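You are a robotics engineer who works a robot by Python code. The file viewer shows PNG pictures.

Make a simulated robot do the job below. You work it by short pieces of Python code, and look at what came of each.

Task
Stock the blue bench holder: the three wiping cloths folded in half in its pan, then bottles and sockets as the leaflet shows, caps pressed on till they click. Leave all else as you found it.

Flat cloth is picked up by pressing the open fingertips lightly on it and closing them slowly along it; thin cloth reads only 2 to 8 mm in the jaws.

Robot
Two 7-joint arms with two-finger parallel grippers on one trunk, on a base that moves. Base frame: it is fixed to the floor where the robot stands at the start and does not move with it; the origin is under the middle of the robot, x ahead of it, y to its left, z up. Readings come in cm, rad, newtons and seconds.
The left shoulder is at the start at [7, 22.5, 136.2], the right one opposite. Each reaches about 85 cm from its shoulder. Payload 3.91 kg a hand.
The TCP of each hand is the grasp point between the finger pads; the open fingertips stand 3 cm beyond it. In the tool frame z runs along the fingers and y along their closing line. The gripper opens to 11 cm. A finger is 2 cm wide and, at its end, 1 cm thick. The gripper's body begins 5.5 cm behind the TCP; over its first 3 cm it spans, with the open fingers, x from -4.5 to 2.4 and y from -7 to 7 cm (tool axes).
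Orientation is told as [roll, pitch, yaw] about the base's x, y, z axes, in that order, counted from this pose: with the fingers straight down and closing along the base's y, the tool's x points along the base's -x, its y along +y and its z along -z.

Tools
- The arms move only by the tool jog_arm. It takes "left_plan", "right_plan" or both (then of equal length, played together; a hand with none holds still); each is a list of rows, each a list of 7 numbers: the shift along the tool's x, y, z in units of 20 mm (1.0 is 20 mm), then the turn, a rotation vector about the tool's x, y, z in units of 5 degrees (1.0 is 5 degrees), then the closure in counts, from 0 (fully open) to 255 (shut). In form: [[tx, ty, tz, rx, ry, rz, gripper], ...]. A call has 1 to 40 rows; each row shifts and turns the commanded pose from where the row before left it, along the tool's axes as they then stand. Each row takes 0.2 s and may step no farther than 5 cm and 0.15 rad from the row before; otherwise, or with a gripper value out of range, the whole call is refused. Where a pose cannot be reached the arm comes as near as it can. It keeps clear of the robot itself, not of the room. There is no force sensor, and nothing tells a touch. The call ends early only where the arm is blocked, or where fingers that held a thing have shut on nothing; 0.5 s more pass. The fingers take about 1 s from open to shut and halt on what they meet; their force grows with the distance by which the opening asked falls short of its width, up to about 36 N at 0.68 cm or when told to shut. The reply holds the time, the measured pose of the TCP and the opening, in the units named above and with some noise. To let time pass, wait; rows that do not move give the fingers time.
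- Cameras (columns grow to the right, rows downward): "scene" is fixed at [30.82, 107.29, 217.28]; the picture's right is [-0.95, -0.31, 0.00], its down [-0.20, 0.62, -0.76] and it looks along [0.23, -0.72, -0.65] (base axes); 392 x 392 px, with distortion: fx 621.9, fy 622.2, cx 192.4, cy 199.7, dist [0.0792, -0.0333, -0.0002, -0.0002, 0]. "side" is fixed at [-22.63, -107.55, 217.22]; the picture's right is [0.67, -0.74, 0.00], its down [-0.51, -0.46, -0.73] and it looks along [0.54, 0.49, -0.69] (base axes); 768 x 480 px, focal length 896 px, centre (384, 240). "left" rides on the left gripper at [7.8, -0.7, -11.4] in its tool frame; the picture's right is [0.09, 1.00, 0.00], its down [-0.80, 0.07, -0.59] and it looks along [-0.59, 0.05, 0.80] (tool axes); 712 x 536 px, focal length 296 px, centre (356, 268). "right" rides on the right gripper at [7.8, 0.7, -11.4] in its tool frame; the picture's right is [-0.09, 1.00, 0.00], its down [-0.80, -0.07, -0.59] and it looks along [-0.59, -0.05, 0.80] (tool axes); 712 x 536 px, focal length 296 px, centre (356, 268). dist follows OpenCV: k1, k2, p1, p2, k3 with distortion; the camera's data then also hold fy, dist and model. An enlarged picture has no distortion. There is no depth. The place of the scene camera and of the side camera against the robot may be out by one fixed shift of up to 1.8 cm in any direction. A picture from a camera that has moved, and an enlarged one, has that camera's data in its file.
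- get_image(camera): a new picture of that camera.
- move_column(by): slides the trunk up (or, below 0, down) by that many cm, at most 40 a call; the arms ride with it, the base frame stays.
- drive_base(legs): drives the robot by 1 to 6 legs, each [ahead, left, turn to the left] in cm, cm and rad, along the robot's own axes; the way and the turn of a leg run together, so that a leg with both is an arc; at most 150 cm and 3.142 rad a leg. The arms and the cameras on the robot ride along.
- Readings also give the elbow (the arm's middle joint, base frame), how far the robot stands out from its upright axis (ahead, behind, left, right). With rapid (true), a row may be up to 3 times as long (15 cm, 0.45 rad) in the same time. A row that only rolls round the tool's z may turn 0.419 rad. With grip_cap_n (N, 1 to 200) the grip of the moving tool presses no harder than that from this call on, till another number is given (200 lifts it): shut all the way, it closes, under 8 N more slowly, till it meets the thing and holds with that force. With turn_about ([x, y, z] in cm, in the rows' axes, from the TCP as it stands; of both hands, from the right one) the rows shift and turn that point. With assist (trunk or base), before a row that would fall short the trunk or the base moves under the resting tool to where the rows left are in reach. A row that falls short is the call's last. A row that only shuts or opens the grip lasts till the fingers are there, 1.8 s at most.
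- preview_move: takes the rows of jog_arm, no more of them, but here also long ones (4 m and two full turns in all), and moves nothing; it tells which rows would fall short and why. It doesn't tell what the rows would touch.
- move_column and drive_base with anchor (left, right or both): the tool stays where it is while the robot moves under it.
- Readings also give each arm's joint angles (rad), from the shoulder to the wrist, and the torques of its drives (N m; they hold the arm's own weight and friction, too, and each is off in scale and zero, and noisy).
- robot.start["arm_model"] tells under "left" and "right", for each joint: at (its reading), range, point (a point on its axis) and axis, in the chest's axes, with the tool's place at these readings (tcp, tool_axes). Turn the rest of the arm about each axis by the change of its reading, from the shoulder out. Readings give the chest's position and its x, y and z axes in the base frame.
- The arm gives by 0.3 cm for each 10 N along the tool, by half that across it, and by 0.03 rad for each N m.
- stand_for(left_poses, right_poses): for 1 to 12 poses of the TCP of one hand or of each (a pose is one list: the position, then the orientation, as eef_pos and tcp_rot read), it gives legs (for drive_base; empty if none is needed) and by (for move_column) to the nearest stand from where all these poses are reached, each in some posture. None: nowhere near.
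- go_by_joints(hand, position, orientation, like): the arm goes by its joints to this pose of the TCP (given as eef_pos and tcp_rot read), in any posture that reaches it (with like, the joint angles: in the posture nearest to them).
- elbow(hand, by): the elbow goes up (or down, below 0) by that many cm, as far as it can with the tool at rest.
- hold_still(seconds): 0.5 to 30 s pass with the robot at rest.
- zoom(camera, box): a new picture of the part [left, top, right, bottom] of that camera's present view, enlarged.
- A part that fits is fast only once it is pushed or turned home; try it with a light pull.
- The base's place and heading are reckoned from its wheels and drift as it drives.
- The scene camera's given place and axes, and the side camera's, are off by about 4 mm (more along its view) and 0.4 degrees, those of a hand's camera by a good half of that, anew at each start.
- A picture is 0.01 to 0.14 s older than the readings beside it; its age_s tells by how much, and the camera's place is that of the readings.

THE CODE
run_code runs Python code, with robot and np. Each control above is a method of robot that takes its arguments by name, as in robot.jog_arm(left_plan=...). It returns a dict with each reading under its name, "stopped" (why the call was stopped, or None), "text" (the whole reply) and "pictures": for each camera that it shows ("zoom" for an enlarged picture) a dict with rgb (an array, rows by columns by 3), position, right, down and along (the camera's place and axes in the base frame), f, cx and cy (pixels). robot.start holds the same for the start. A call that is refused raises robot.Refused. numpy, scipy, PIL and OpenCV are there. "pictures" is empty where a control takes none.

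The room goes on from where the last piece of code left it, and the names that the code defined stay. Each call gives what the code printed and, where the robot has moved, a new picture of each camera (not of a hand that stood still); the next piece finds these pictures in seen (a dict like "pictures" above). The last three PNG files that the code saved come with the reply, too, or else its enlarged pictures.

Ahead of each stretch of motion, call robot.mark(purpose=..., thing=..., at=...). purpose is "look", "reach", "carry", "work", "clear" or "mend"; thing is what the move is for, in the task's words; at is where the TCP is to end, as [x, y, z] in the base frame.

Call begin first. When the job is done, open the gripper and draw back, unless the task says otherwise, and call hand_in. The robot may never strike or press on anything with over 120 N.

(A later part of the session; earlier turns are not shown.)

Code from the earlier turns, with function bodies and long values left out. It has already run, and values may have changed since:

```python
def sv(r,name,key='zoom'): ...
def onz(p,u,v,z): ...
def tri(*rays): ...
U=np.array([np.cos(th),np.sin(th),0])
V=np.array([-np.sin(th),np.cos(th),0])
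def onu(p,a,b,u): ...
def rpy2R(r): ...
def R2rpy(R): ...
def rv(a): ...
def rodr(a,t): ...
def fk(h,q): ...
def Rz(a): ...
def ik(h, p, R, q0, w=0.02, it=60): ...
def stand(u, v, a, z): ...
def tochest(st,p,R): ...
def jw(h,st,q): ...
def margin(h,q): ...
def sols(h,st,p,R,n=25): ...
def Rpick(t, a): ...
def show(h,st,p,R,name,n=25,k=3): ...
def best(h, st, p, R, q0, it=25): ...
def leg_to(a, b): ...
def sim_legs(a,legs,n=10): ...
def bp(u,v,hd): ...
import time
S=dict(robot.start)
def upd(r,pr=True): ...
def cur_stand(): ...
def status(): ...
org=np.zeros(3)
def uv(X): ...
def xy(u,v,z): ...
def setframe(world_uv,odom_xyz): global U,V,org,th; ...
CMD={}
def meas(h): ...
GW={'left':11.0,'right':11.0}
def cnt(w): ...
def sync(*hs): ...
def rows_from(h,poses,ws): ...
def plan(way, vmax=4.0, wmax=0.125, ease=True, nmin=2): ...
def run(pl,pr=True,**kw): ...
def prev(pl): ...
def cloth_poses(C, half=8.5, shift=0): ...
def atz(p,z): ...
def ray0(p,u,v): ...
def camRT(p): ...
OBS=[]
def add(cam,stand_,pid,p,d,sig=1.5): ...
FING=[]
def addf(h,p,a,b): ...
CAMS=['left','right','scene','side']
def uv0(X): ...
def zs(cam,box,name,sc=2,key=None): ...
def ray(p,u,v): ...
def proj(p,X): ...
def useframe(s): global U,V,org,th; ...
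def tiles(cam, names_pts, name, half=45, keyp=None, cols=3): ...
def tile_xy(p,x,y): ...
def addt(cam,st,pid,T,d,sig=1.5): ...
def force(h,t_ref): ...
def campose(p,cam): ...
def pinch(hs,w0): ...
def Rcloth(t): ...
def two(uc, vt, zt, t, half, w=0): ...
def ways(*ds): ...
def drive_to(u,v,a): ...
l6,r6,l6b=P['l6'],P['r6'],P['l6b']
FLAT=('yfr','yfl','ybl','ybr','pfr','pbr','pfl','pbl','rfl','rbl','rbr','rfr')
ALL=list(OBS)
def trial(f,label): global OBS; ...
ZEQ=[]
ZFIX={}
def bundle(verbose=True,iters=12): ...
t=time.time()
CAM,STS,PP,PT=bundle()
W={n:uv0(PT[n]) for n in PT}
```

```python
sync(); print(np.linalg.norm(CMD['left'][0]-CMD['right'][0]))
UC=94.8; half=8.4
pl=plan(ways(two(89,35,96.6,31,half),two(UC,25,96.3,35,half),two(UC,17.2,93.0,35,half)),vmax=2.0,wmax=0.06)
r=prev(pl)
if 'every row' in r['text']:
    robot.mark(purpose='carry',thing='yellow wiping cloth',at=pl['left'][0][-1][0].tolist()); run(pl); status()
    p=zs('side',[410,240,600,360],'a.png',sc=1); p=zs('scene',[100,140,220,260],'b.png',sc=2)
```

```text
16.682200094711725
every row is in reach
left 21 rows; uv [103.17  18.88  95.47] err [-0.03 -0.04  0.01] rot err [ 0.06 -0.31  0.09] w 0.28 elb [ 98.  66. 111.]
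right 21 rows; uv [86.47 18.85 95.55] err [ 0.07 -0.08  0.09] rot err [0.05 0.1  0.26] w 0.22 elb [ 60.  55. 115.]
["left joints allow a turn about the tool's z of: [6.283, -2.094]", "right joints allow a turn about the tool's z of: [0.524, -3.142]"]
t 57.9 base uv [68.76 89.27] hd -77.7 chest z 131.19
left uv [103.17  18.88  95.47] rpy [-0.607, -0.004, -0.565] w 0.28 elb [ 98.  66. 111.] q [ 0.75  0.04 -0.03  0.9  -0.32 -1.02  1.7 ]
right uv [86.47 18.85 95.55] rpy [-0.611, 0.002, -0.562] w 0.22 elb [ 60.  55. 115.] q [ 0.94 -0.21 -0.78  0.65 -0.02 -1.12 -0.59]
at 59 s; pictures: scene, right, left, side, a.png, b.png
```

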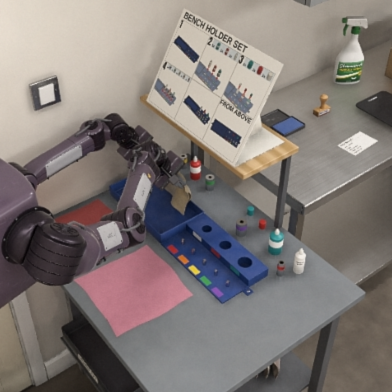

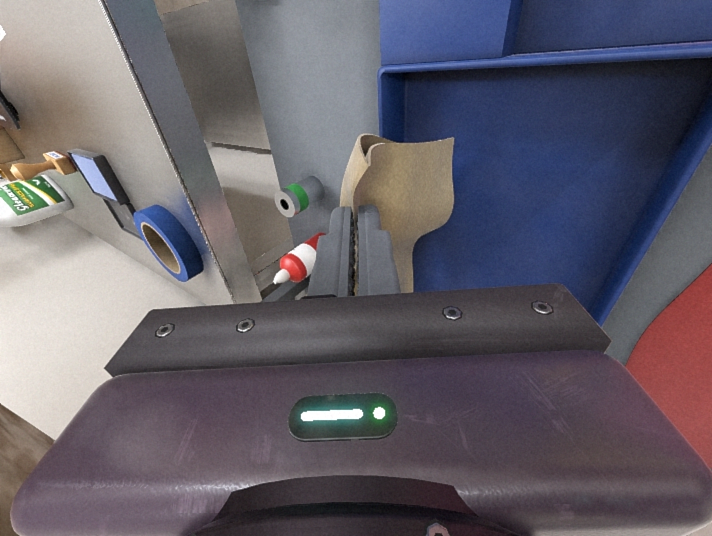

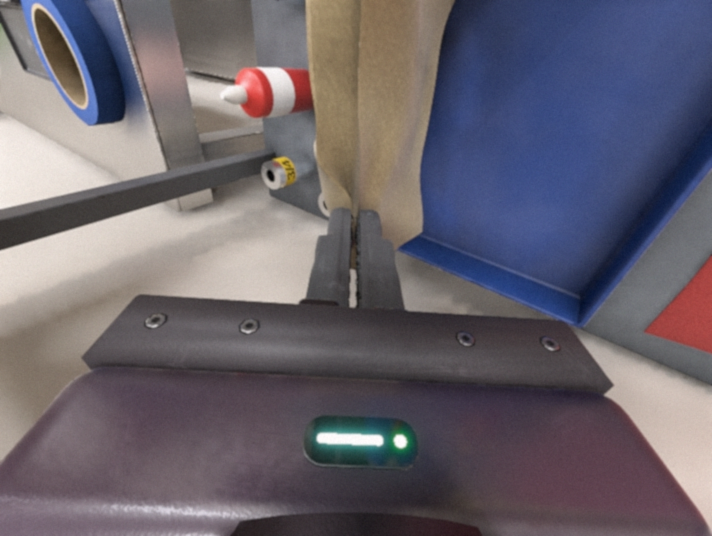

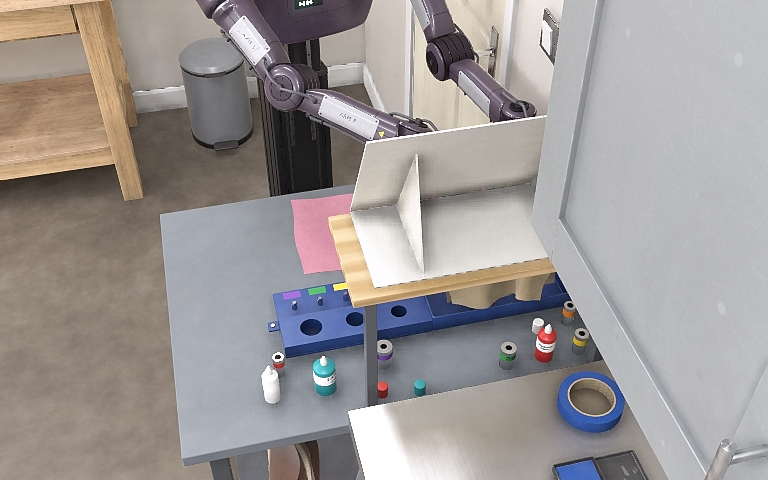

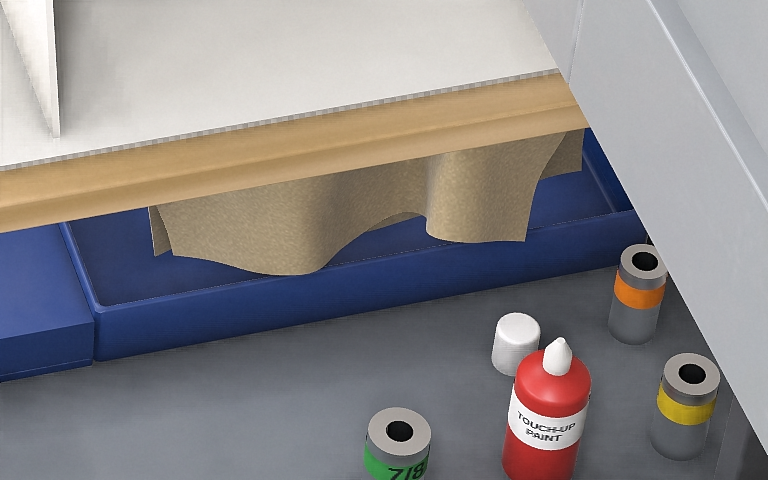

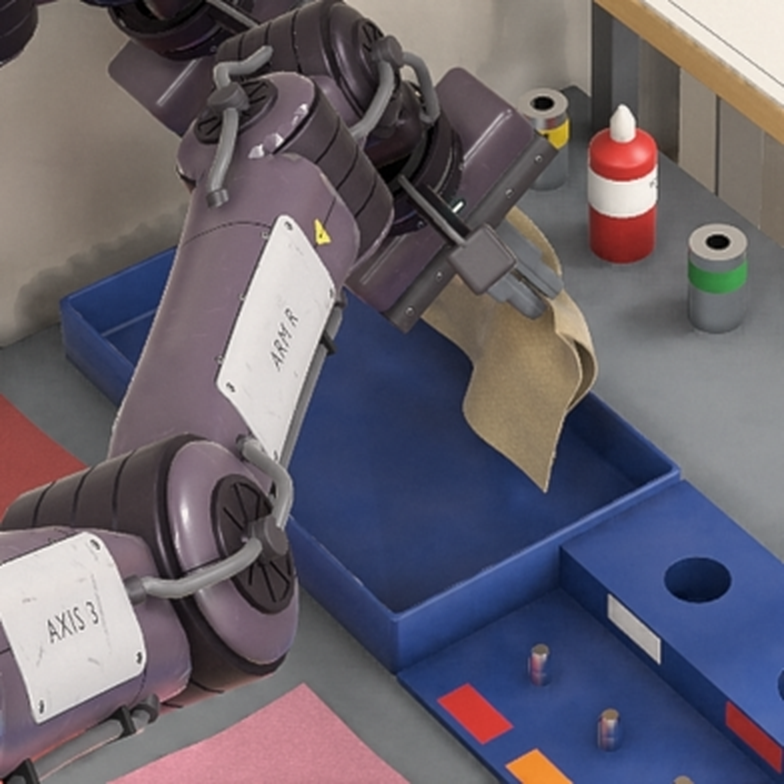

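```python
pd_=zs('side',[410,240,600,360],None,sc=1); ps_=zs('scene',[100,140,220,260],None,sc=2); pb=zs('right',[320,100,500,300],'a.png',sc=1)
X,e=tri(ray(pd_,155,256),ray(ps_,545,491)); print('front corner',uv(X),e)
def onv(p,a,b,v):
    o,d=ray(p,a,b); return o+d*(v-(o-org)@V)/(d@V)
def onu(p,a,b,u):
    o,d=ray(p,a,b); return o+d*(u-(o-org)@U)/(d@U)
for q in [(172,254),(300,274),(430,236),(525,241),(582,170)]: print(q,[uv(onz(pd_,*q,z)).round(1).tolist() for z in (82.5,84)])
pa=zs('left',[150,0,470,290],'b.png',key='l7',sc=1)
```

```text
front corner [84.63 18.17 81.8 ] [0.07, 0.07]
(172, 254) [[85.2, 17.4, 82.5], [84.8, 16.1, 84.0]]
(300, 274) [[91.2, 14.5, 82.5], [90.6, 13.2, 84.0]]
(430, 236) [[98.5, 15.4, 82.5], [97.9, 14.1, 84.0]]
(525, 241) [[103.1, 13.9, 82.5], [102.5, 12.6, 84.0]]
(582, 170) [[107.9, 18.0, 82.5], [107.1, 16.7, 84.0]]
at 59 s; pictures: a.png, b.png
```

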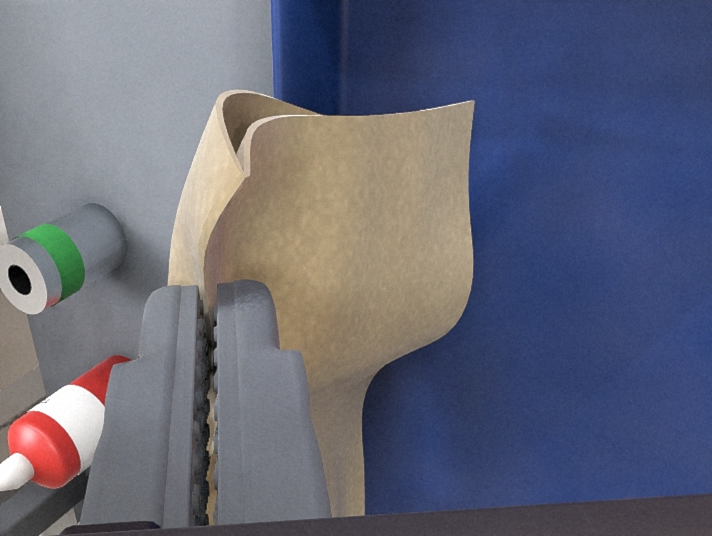

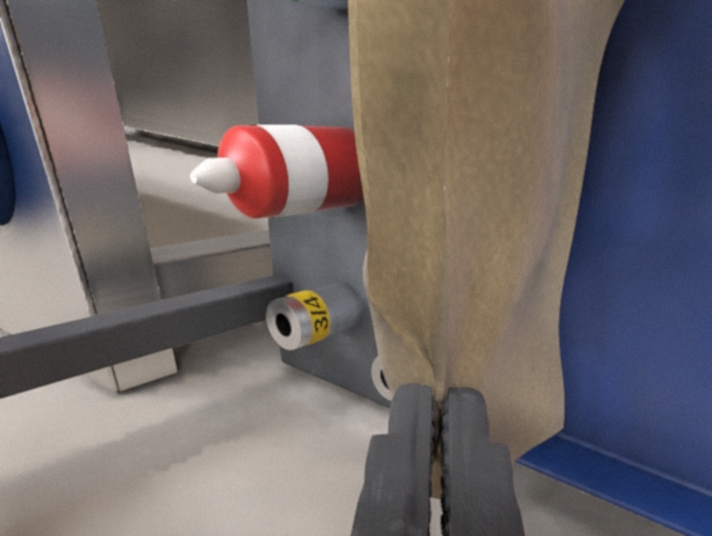

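```python
pl1=plan(ways(two(UC-0.5,16.2,91.6,35,half)),vmax=0.9,ease=False)
def cat(*pls): return {h:(sum([list(p[h][0]) for p in pls],[]),np.concatenate([p[h][1] for p in pls])) for h in pls[0]}
def chain(*specs):
    c0,g0=dict(CMD),dict(GW); out=[]
    for w,kw in specs:
        p=plan(w,**kw); out.append(p)
        for h in p: CMD[h]=p[h][0][-1]; GW[h]=p[h][1][-1]
    CMD.update(c0); GW.update(g0); return cat(*out)
uc=UC-0.5
pl=chain((ways(two(uc,16.2,91.6,35,half)),dict(vmax=0.8,ease=False)),
 (ways(two(uc,18.9,90.7,35,half),two(uc,22.5,88.2,36,half),two(uc,25.3,85.7,37,half),two(uc,26.9,84.2,38,half)),dict(vmax=1.6)))
r=prev(pl)
if 'every row' in r['text']:
    robot.mark(purpose='carry',thing='yellow wiping cloth',at=pl['left'][0][-1][0].tolist()); run(pl)
    p=zs('side',[410,240,600,360],'a.png',sc=1); p=zs('scene',[100,140,220,260],'b.png',sc=2)
```

```text
every row is in reach
left 14 rows; uv [102.6   28.78  86.59] err [-0.1   0.03  0.03] rot err [ 0.22 -0.    0.03] w 0.28 elb [ 97.  76. 104.]
right 14 rows; uv [85.78 28.71 86.61] err [-0.12 -0.04  0.05] rot err [0.15 0.11 0.26] w 0.22 elb [ 55.  59. 109.]
["left joints allow a turn about the tool's z of: [6.283, -0.873]", "right joints allow a turn about the tool's z of: [0.698, -4.538]"]
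at 62 s; pictures: scene, right, left, side, a.png, b.png
```

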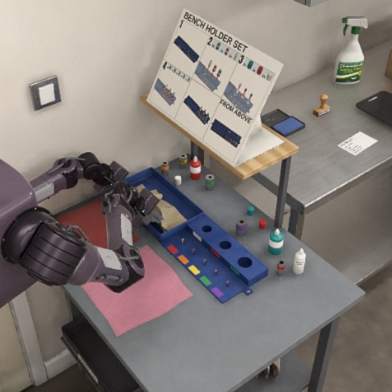

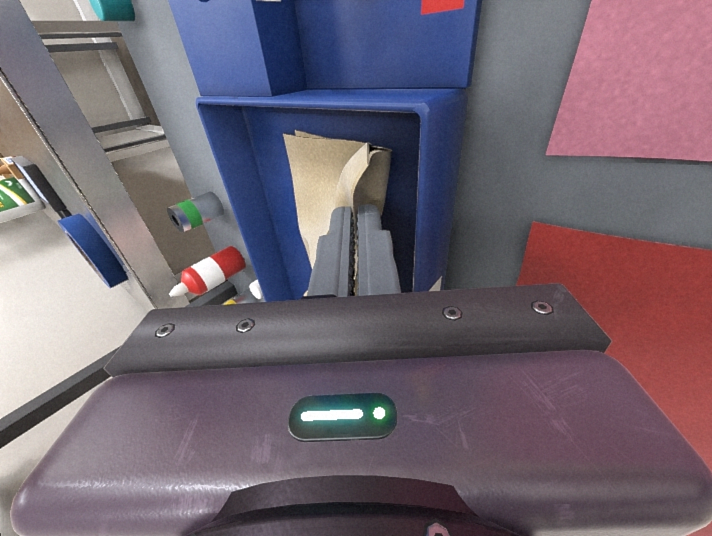

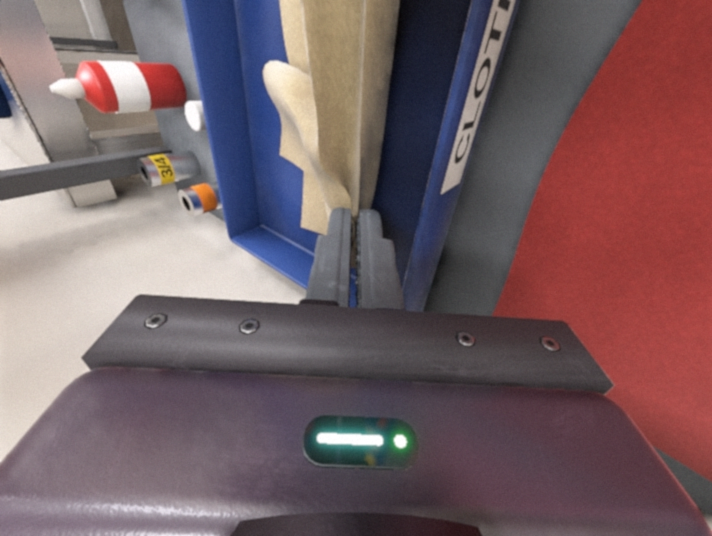

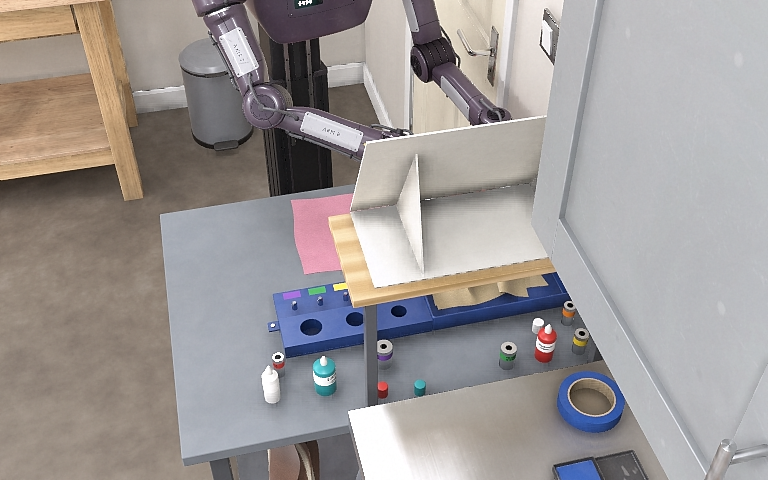

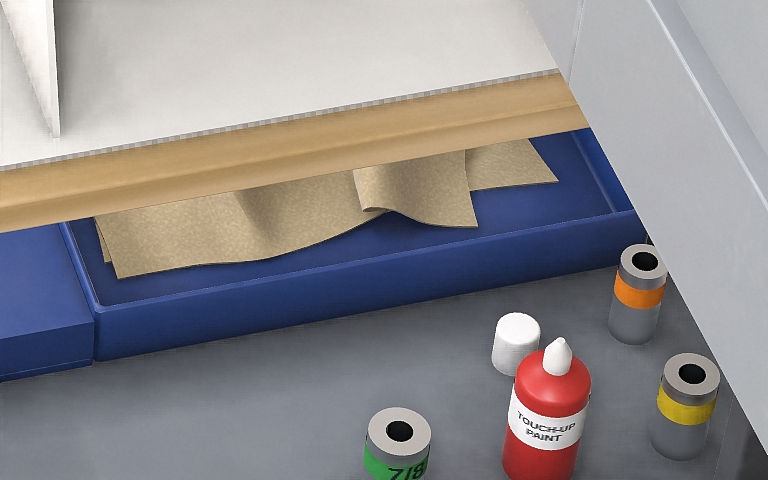

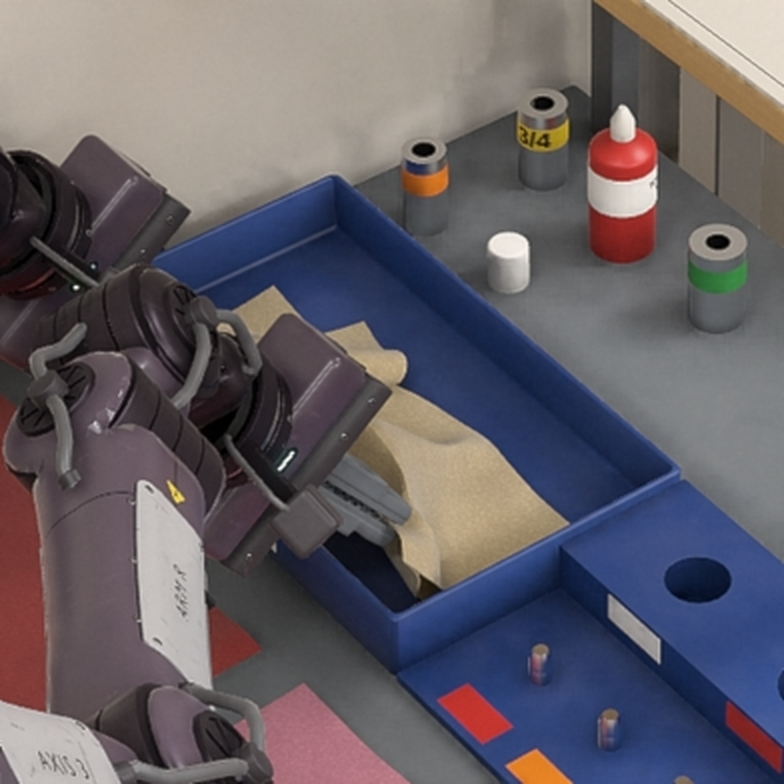

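```python
pd_=zs('side',[410,240,600,360],None,sc=1)
for n,q in {'topR':(117,277),'botR':(104,262),'mid':(250,261),'topL':(478,226),'botL':(558,181),'e':(470,191)}.items(): print(n,uv(onz(pd_,*q,80.7)))
pa=zs('left',[220,0,460,300],'a.png',sc=1); pb=zs('right',[250,100,440,300],'b.png',sc=1)
```

```text
topR [82.57 18.14 80.7 ]
botR [82.22 19.32 80.7 ]
mid [89.59 17.55 80.7 ]
topL [101.94  17.05  80.7 ]
botL [107.22  19.11  80.7 ]
e [102.43  19.54  80.7 ]
at 62 s; pictures: a.png, b.png
```

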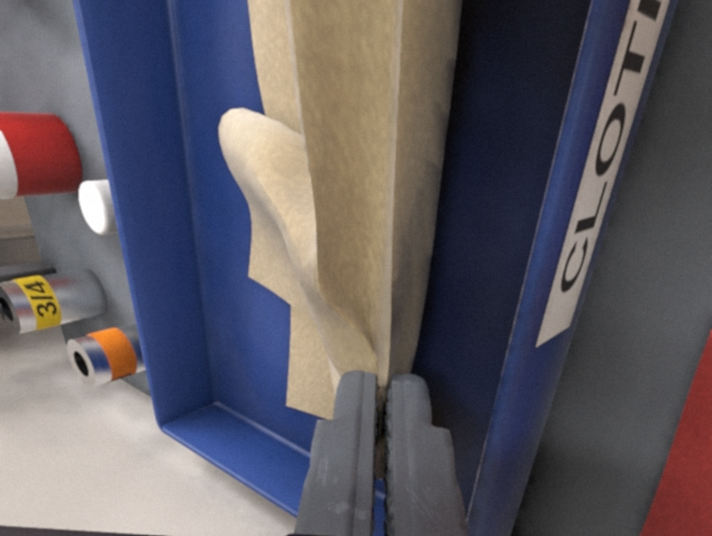

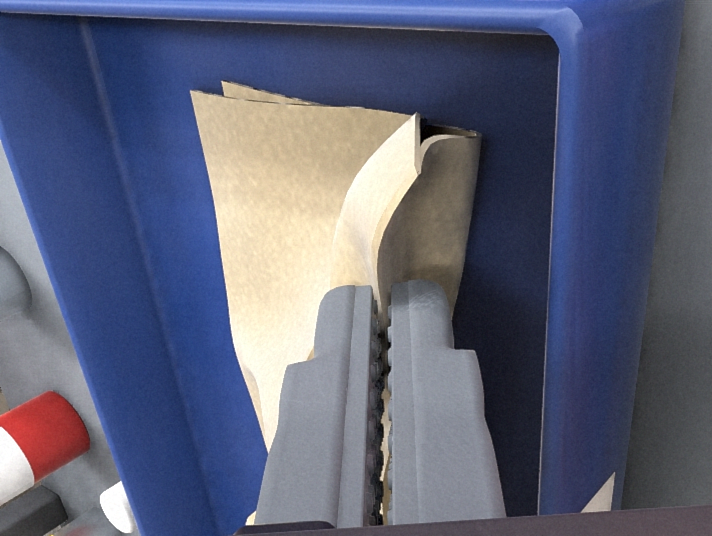

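```python
uc=94.6
def lay_path(uc,vb,ztouch,vend,zend,half):
    d=vend-vb
    return ways(two(uc,vb+2.0,ztouch-1.3,35,half),two(uc,vb+4.9,ztouch-3.6,36,half),two(uc,vb+7.9,ztouch-6.2,37,half),two(uc,vend,zend,38,half))
pl=chain((ways(two(uc,23,88.6,37,half),two(uc,18.3,92.7,36,half),two(uc,15.2,92.6,36,half)),dict(vmax=1.6)),
 (ways(two(uc,15.1,92.2,36,half)),dict(vmax=0.15,ease=False)),
 (ways(two(uc,15.2,91.4,36,half)),dict(vmax=0.5,ease=False)),
 (lay_path(uc,15.2,91.4,25.6,83.3,half),dict(vmax=1.6)))
r=prev(pl)
if 'every row' in r['text']:
    robot.mark(purpose='mend',thing='yellow wiping cloth',at=pl['left'][0][-1][0].tolist()); run(pl)
    pd_=zs('side',[410,240,600,360],'a.png',sc=1); p=zs('scene',[100,140,220,260],'b.png',sc=2)
```

```text
every row is in reach
left 28 rows; uv [102.97  27.51  85.65] err [-0.03  0.06 -0.01] rot err [ 0.31  0.14 -0.25] w 0.28 elb [ 97.  75. 104.]
right 28 rows; uv [86.12 27.42 85.69] err [-0.08 -0.03  0.03] rot err [ 0.34 -0.01  0.26] w 0.22 elb [ 57.  59. 109.]
["left joints allow a turn about the tool's z of: [6.283, -1.047]", "right joints allow a turn about the tool's z of: [0.524, -4.363]"]
at 68 s; pictures: scene, right, left, side, a.png, b.png
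```

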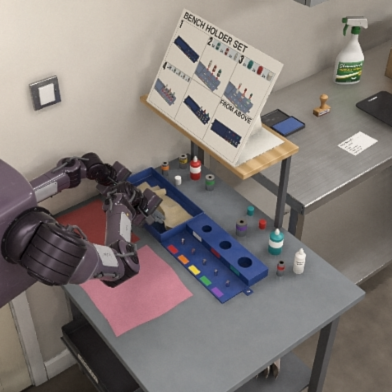

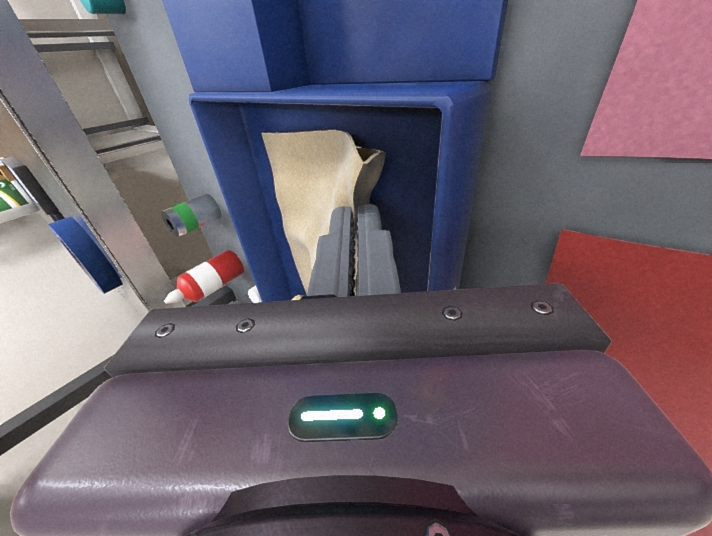

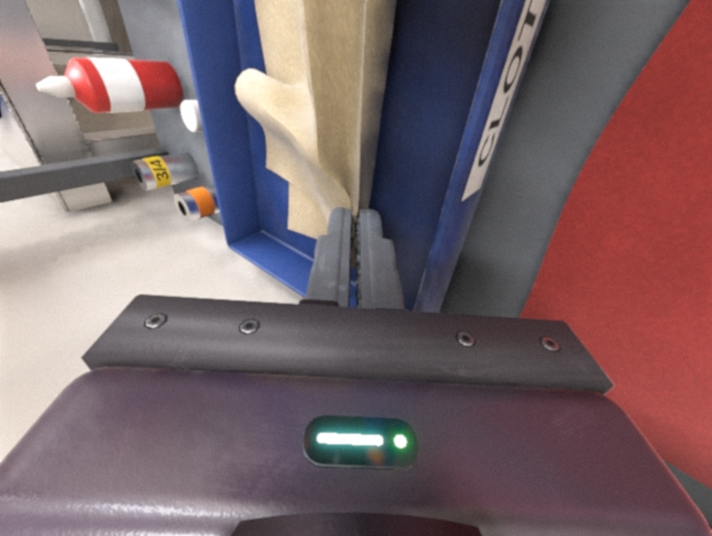

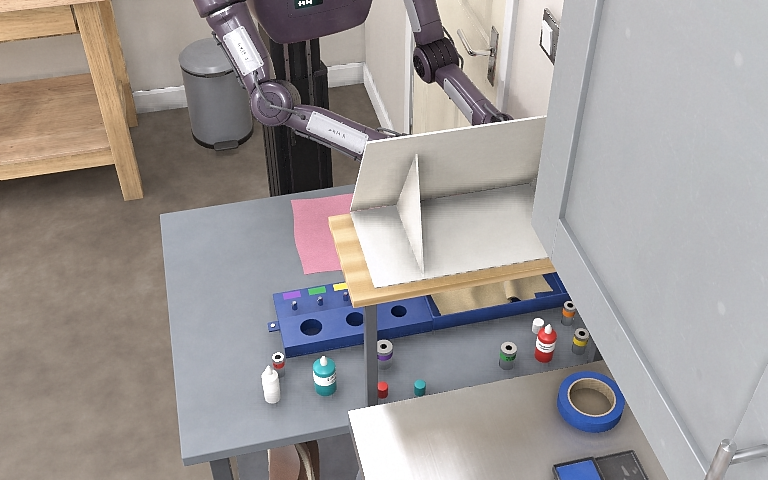

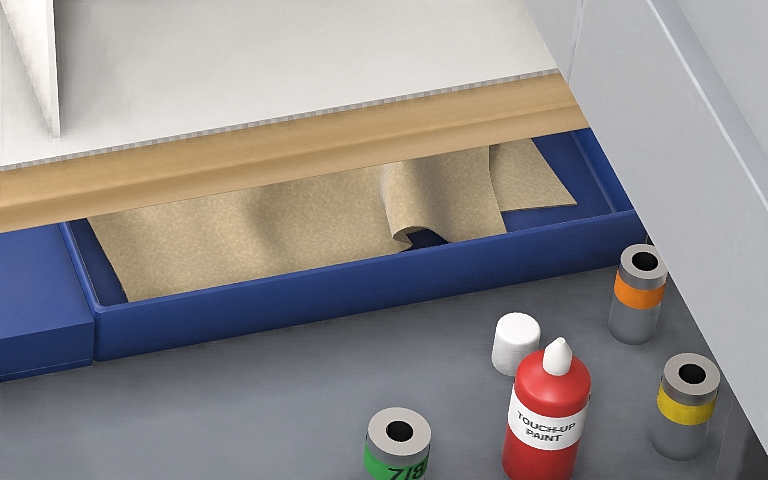

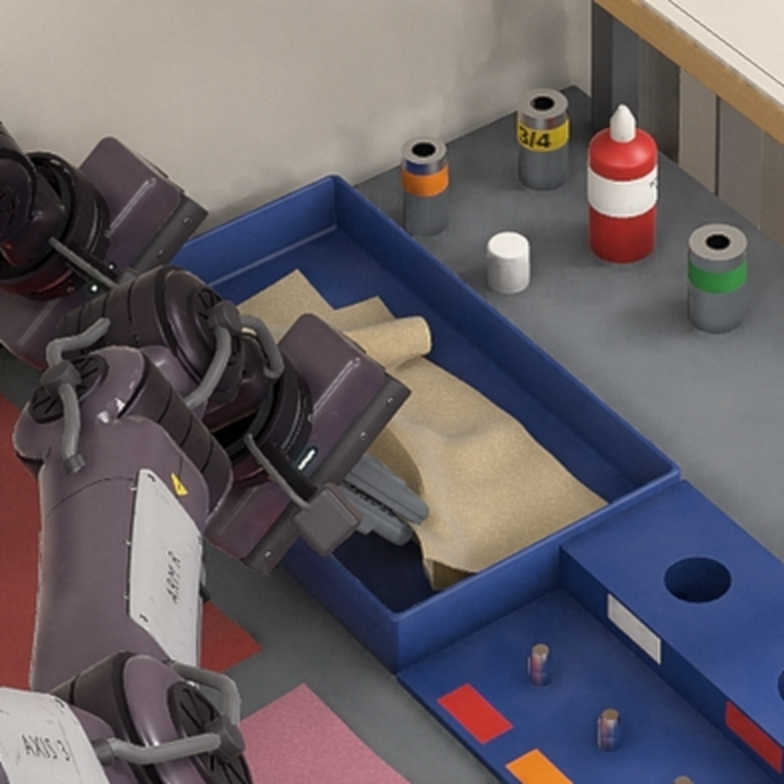

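```python
pa=zs('left',[220,30,420,270],'a.png',sc=1); pb=zs('right',[250,105,400,220],'b.png',sc=2); ps_=zs('scene',[140,180,205,245],'c.png',sc=2)
```

```text
at 68 s; pictures: a.png, b.png, c.png
```

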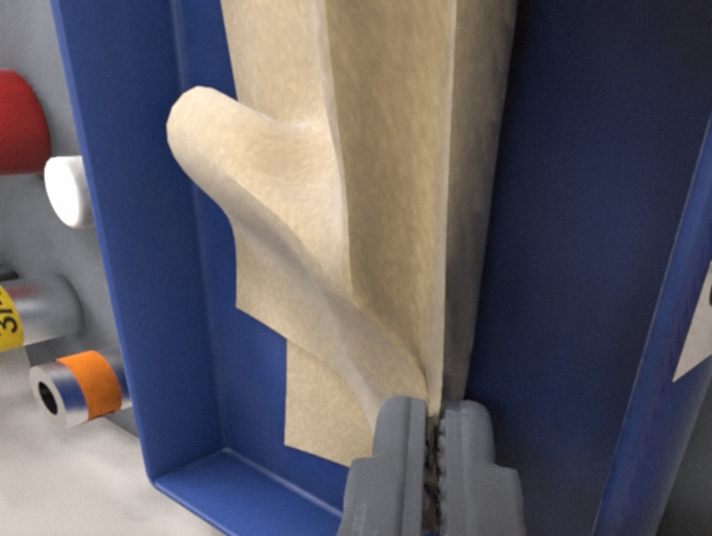

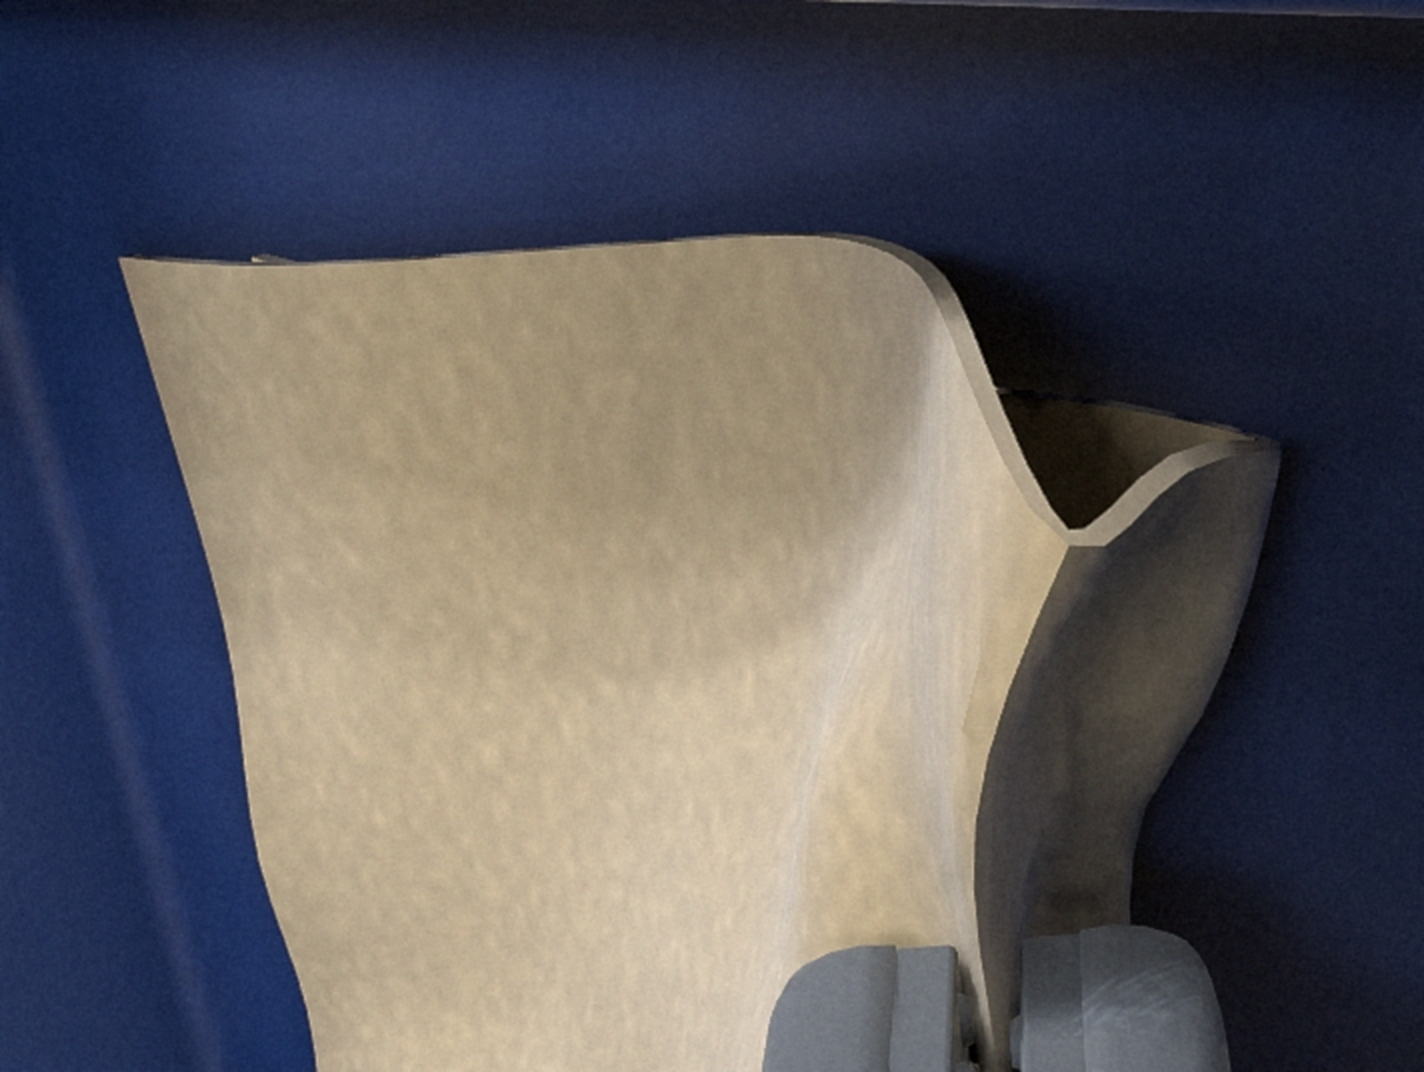

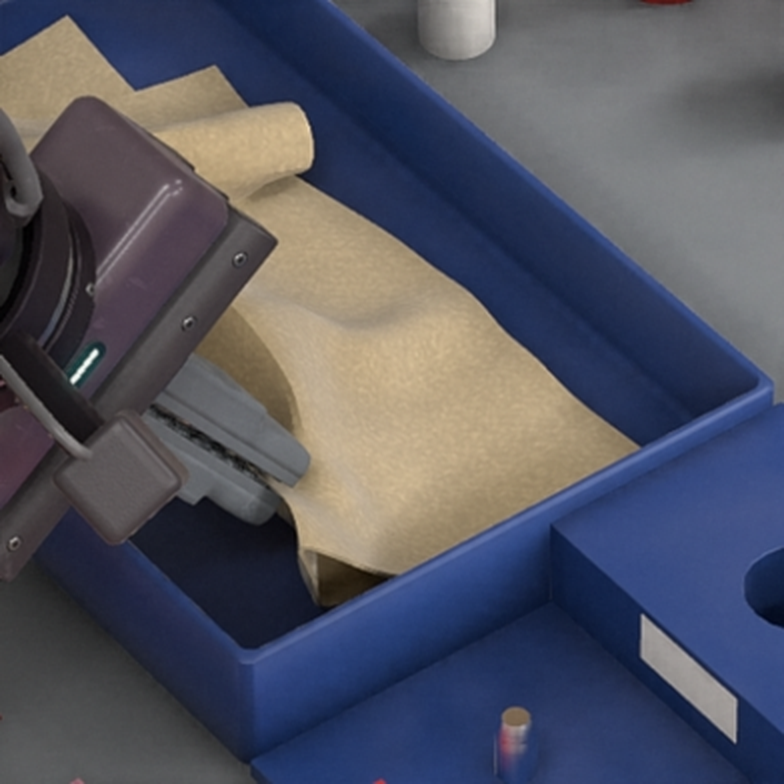

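```python
robot.mark(purpose='carry',thing='yellow wiping cloth',at=two(uc,27.2,82.2,21,half)['left'][0].tolist())
pl=plan(ways(two(uc,27.1,82.3,21,half)),vmax=1.0,wmax=0.07); run(pl)
robot.mark(purpose='clear',thing='yellow wiping cloth',at=two(uc,28.5,89,25,half)['left'][0].tolist())
run({h:([CMD[h]],[1.1]) for h in CMD})
pl=plan(ways(two(uc,27.9,84.3,21,half,1.2),two(uc,29.5,89,25,half,2.5)),vmax=1.5); run(pl)
pd_=zs('side',[410,240,600,360],'a.png',sc=1); p=zs('scene',[100,140,220,260],'b.png',sc=2)
```

```text
left 7 rows; uv [102.95  28.27  85.12] err [-0.05  0.1   0.02] rot err [-0.11  0.2  -0.14] w 0.31 elb [ 97.  71. 106.]
right 7 rows; uv [86.16 28.13 85.15] err [-0.04 -0.05  0.05] rot err [0.04 0.11 0.26] w 0.22 elb [ 60.  59. 110.]
["left joints allow a turn about the tool's z of: [6.283, -1.92]", "right joints allow a turn about the tool's z of: [0.0, -3.491]"]
left 1 rows; uv [102.97  28.2   85.1 ] err [-0.03  0.03 -0.  ] rot err [ 0.2  -0.27 -0.14] w 1.12 elb [ 97.  70. 107.]
right 1 rows; uv [86.19 28.14 85.13] err [-0.01 -0.04  0.03] rot err [ 0.1   0.21 -0.25] w 1.12 elb [ 60.  59. 111.]
["left joints allow a turn about the tool's z of: [6.283, -1.92]", "right joints allow a turn about the tool's z of: [0.0, -3.491]"]
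left 7 rows; uv [102.98  30.81  91.72] err [-0.02  0.04  0.  ] rot err [ 0.35 -0.02  0.03] w 2.41 elb [ 96.  74. 105.]
right 7 rows; uv [86.14 30.73 91.74] err [-0.06 -0.04  0.02] rot err [ 0.08  0.09 -0.02] w 2.41 elb [ 57.  60. 108.]
["left joints allow a turn about the tool's z of: [6.283, -1.745]", "right joints allow a turn about the tool's z of: [0.873, -4.712]"]
at 77 s; pictures: scene, right, left, side, a.png, b.png
```

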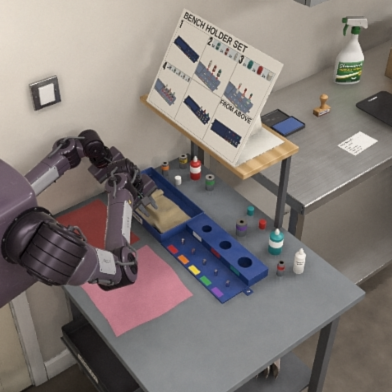

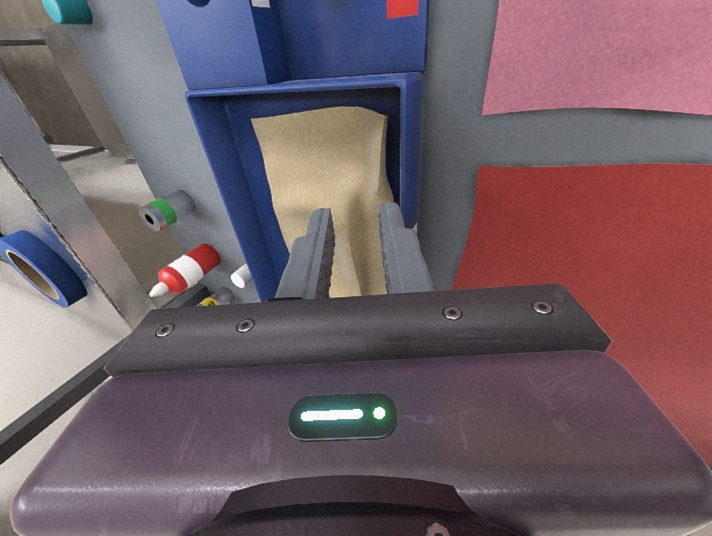

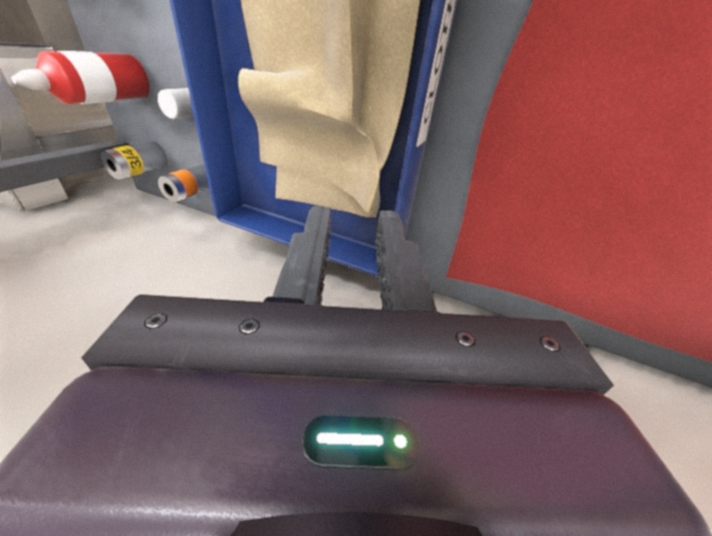

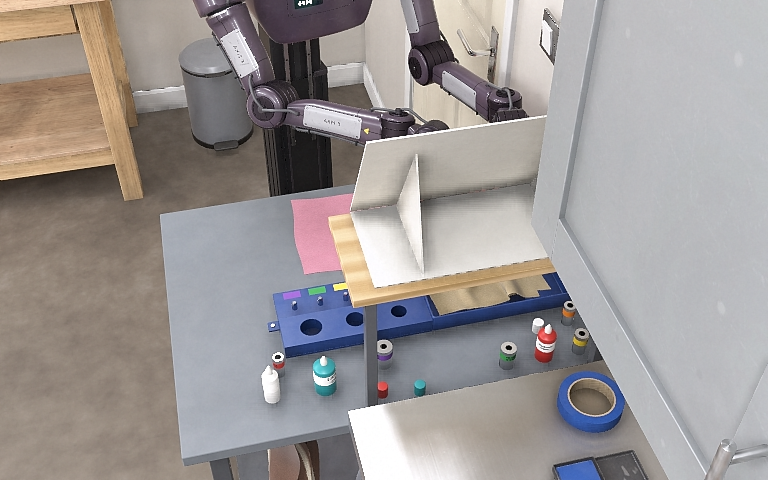

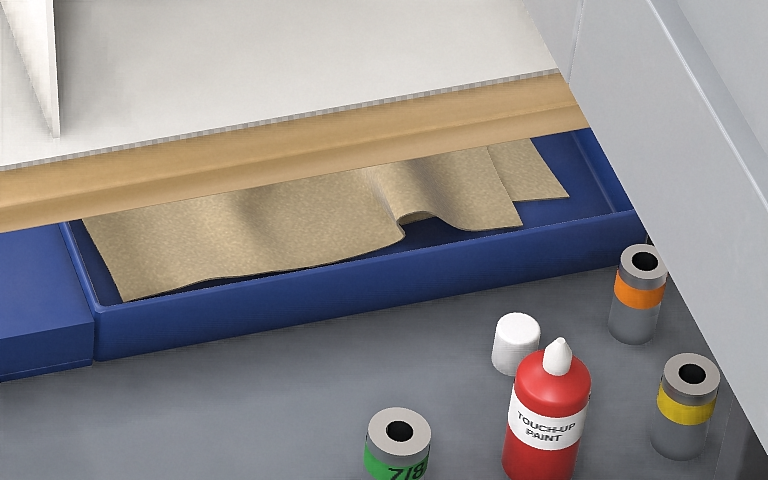

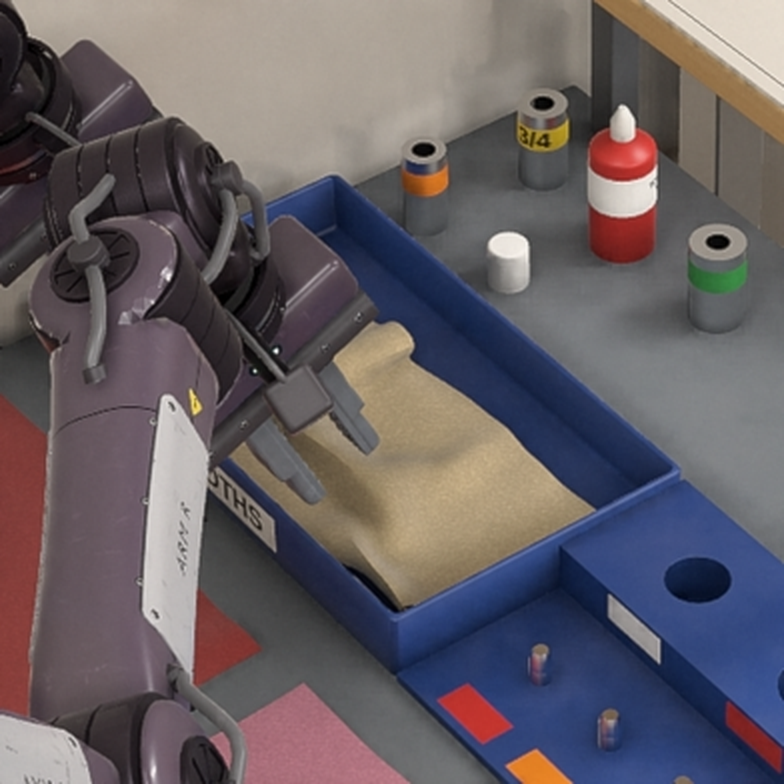

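```python
pd_=zs('side',[410,240,600,360],'c.png',sc=1); pa=zs('left',[190,0,440,250],'a.png',sc=2); pb=zs('right',[200,80,440,300],'b.png',sc=1)
```

```text
at 77 s; pictures: c.png, a.png, b.png
```

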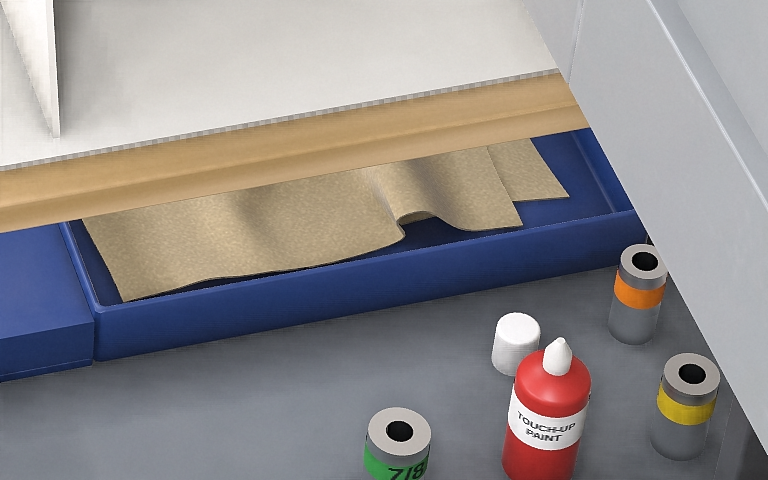

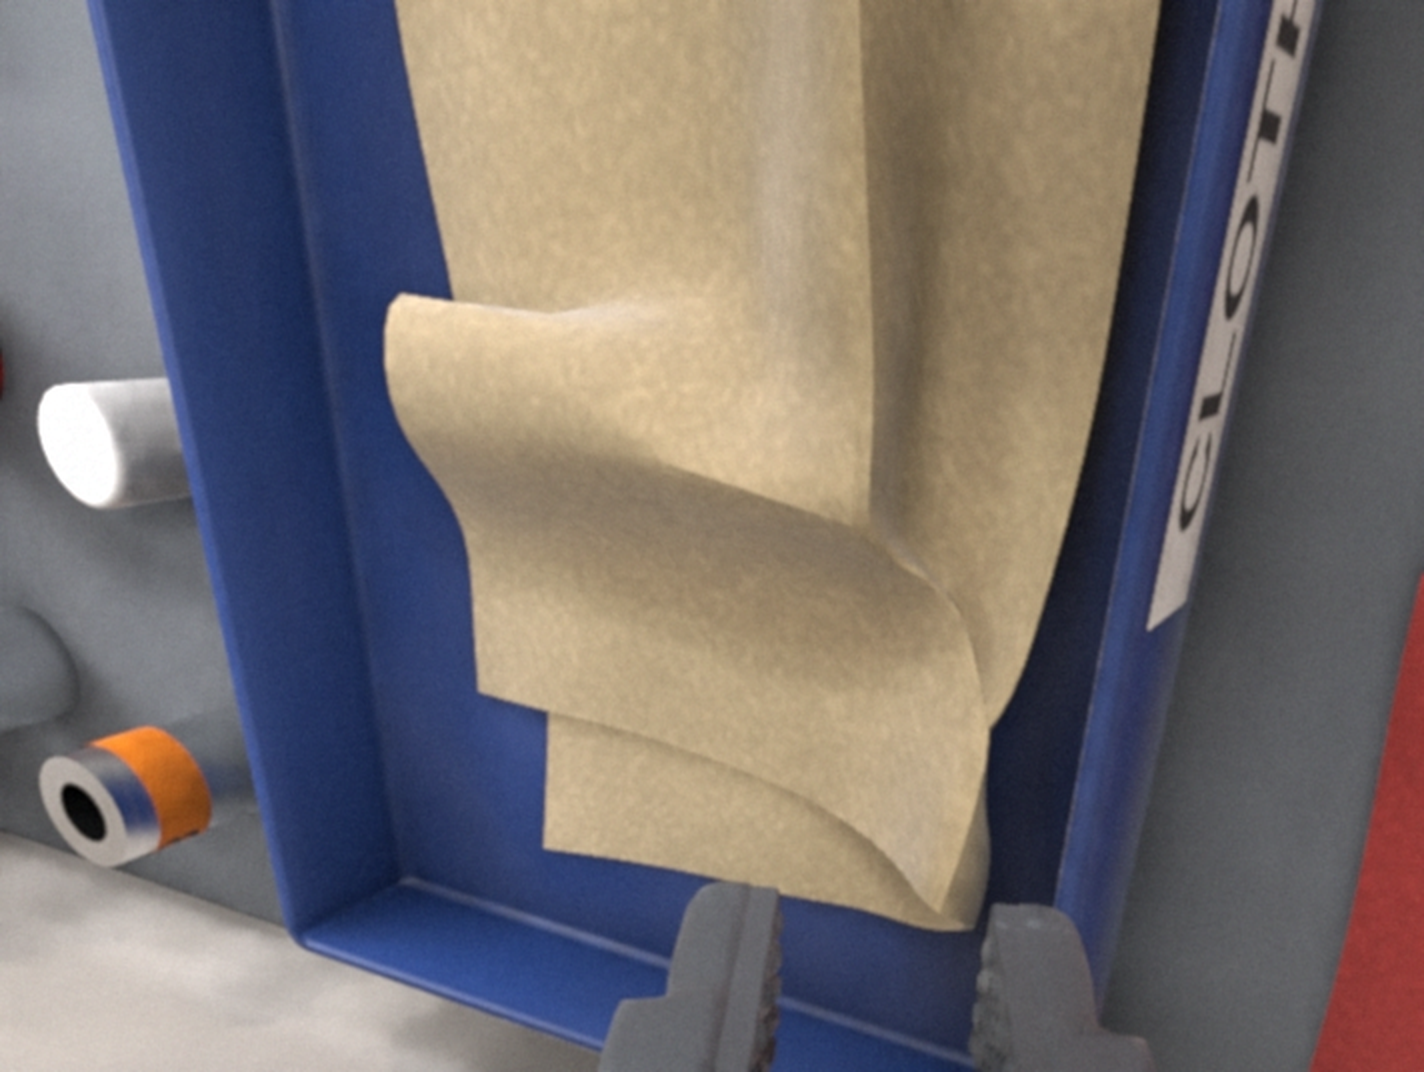

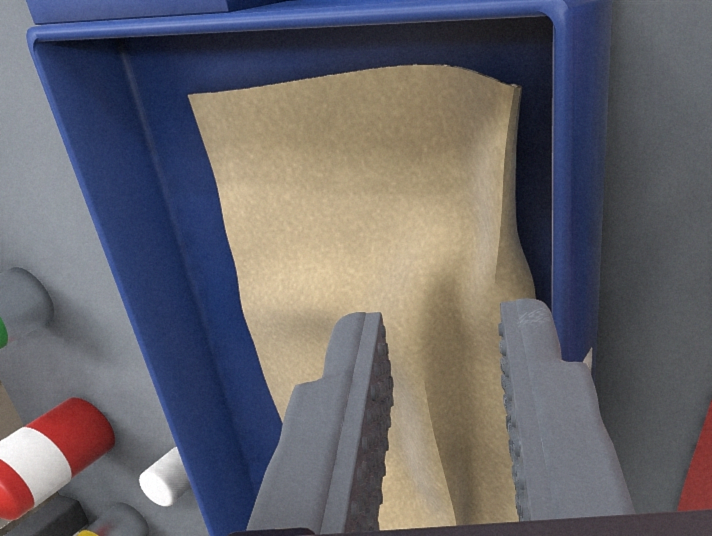

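```python
for n,(a,b) in {'topL':((479,692),(523,226)),'botL':((544,848),(570,196)),'pleat':((390,320),(412,213))}.items():
    X,e=tri(ray(pa,*a),ray(pd_,*b)); print(n,uv(X),e)
for n,q in {'foldL':(972,928),'fold':(1100,390),'fold2':(1158,0),'flapedge':(800,790),'pleatfoot':(466,540),'edge':(450,295)}.items(): print(n,uv(onz(pa,*q,80.8)))
for z in (82,83): print('crest',uv(onz(pa,940,910,z)),uv(onz(pa,870,525,z)),uv(onz(pa,860,0,z)))
print('R',uv(onz(pb,189,95,80.8)),uv(onz(pb,520,86,80.8)),uv(onz(pb,533,290,80.8)))
pa2=zs('left',[400,150,712,400],'a.png',sc=1); pb2=zs('right',[440,60,712,260],'b.png',sc=1)
print('wall line',uv(onz(pa,0,835,80)), 'post',)
status()
```

```text
topL [104.26  16.48  80.71] [0.03, 0.03]
botL [107.4   17.88  80.75] [0.0, 0.0]
pleat [97.84 17.01 82.69] [0.23, 0.23]
foldL [106.37  27.99  80.8 ]
fold [97.28 28.79 80.8 ]
fold2 [92.95 28.71 80.8 ]
flapedge [104.55  24.14  80.8 ]
pleatfoot [101.32  16.61  80.8 ]
edge [97.31 16.8  80.8 ]
crest [105.58  27.72  82.  ] [99.44 25.76 82.  ] [93.25 25.06 82.  ]
crest [105.07  28.08  83.  ] [99.24 26.21 83.  ] [93.36 25.55 83.  ]
R [82.43 16.29 80.8 ] [82.3  28.38 80.8 ] [88.31 28.68 80.8 ]
wall line [112.63  -2.64  80.  ] post
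t 77.3 base uv [68.76 89.27] hd -77.7 chest z 131.23
left uv [102.98  30.81  91.72] rpy [-0.431, 0.003, -0.566] w 2.41 elb [ 96.  74. 105.] q [ 0.41  0.03  0.09  1.35 -0.5  -1.31  1.78]
right uv [86.14 30.73 91.74] rpy [-0.436, 0.002, -0.567] w 2.41 elb [ 57.  60. 108.] q [ 0.64 -0.12 -0.79  1.11  0.   -1.4  -0.58]
at 77 s; pictures: a.png, b.png
```

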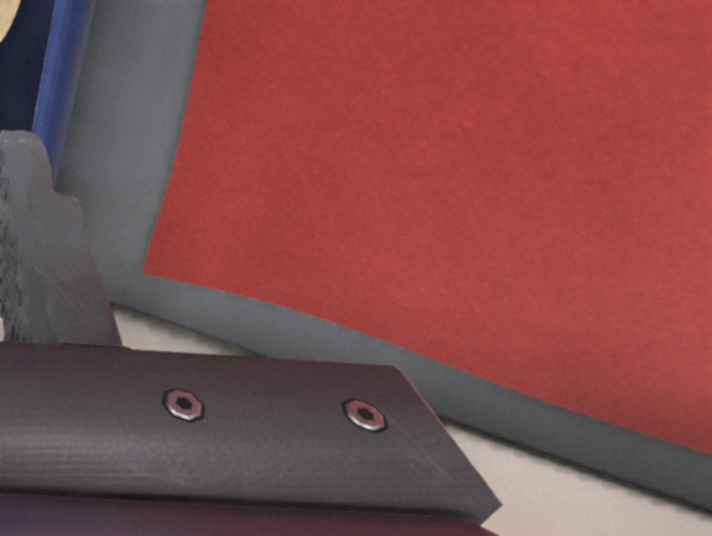

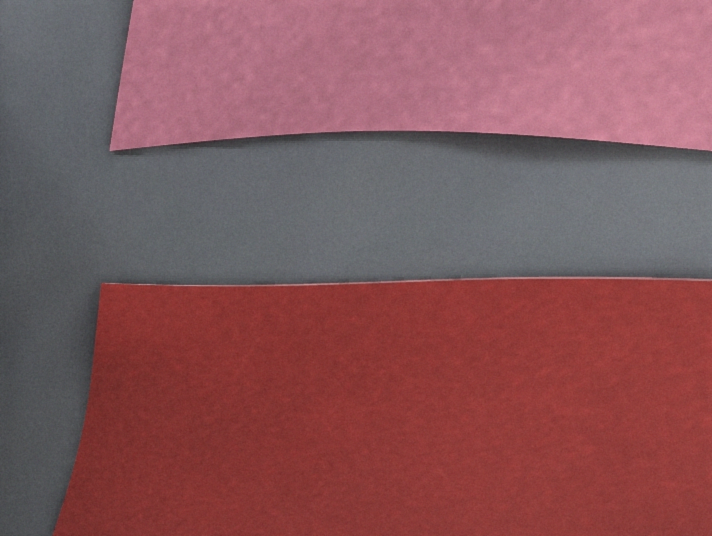

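```python
def tipL(u,v,z,t,w=0): R=Rcloth(t); return {'left':(xy(u,v,z)-3*R[:,2],R,w)}
robot.mark(purpose='mend',thing='yellow wiping cloth',at=tipL(106,18.2,81.05,30)['left'][0].tolist())
pl=plan(ways(tipL(102.9,21,86,30),tipL(102.9,18.6,82,30)),vmax=2.2); r=prev(pl); run(pl)
t0L=np.array(S['left_joint torques'])
run(plan(ways(tipL(102.9,18.6,81.05,30)),vmax=0.4,ease=False)); print(force('left',t0L))
pa=zs('left',[220,80,480,300],'a.png',sc=1)
```

```text
every row is in reach
left 9 rows; uv [102.9   20.26  84.59] err [-0.    0.16 -0.01] rot err [0.14 0.05 0.09] w 0.0 elb [ 97.  64. 113.]
["left joints allow a turn about the tool's z of: [5.236, -2.618]"]
left 3 rows; uv [102.91  20.06  83.9 ] err [ 0.01 -0.04  0.25] rot err [-0.1   0.2   0.04] w 0.0 elb [ 97.  63. 114.]
["left joints allow a turn about the tool's z of: [4.887, -2.269]"]
[0.42 1.47 6.04]
at 81 s; pictures: scene, left, side, a.png
```

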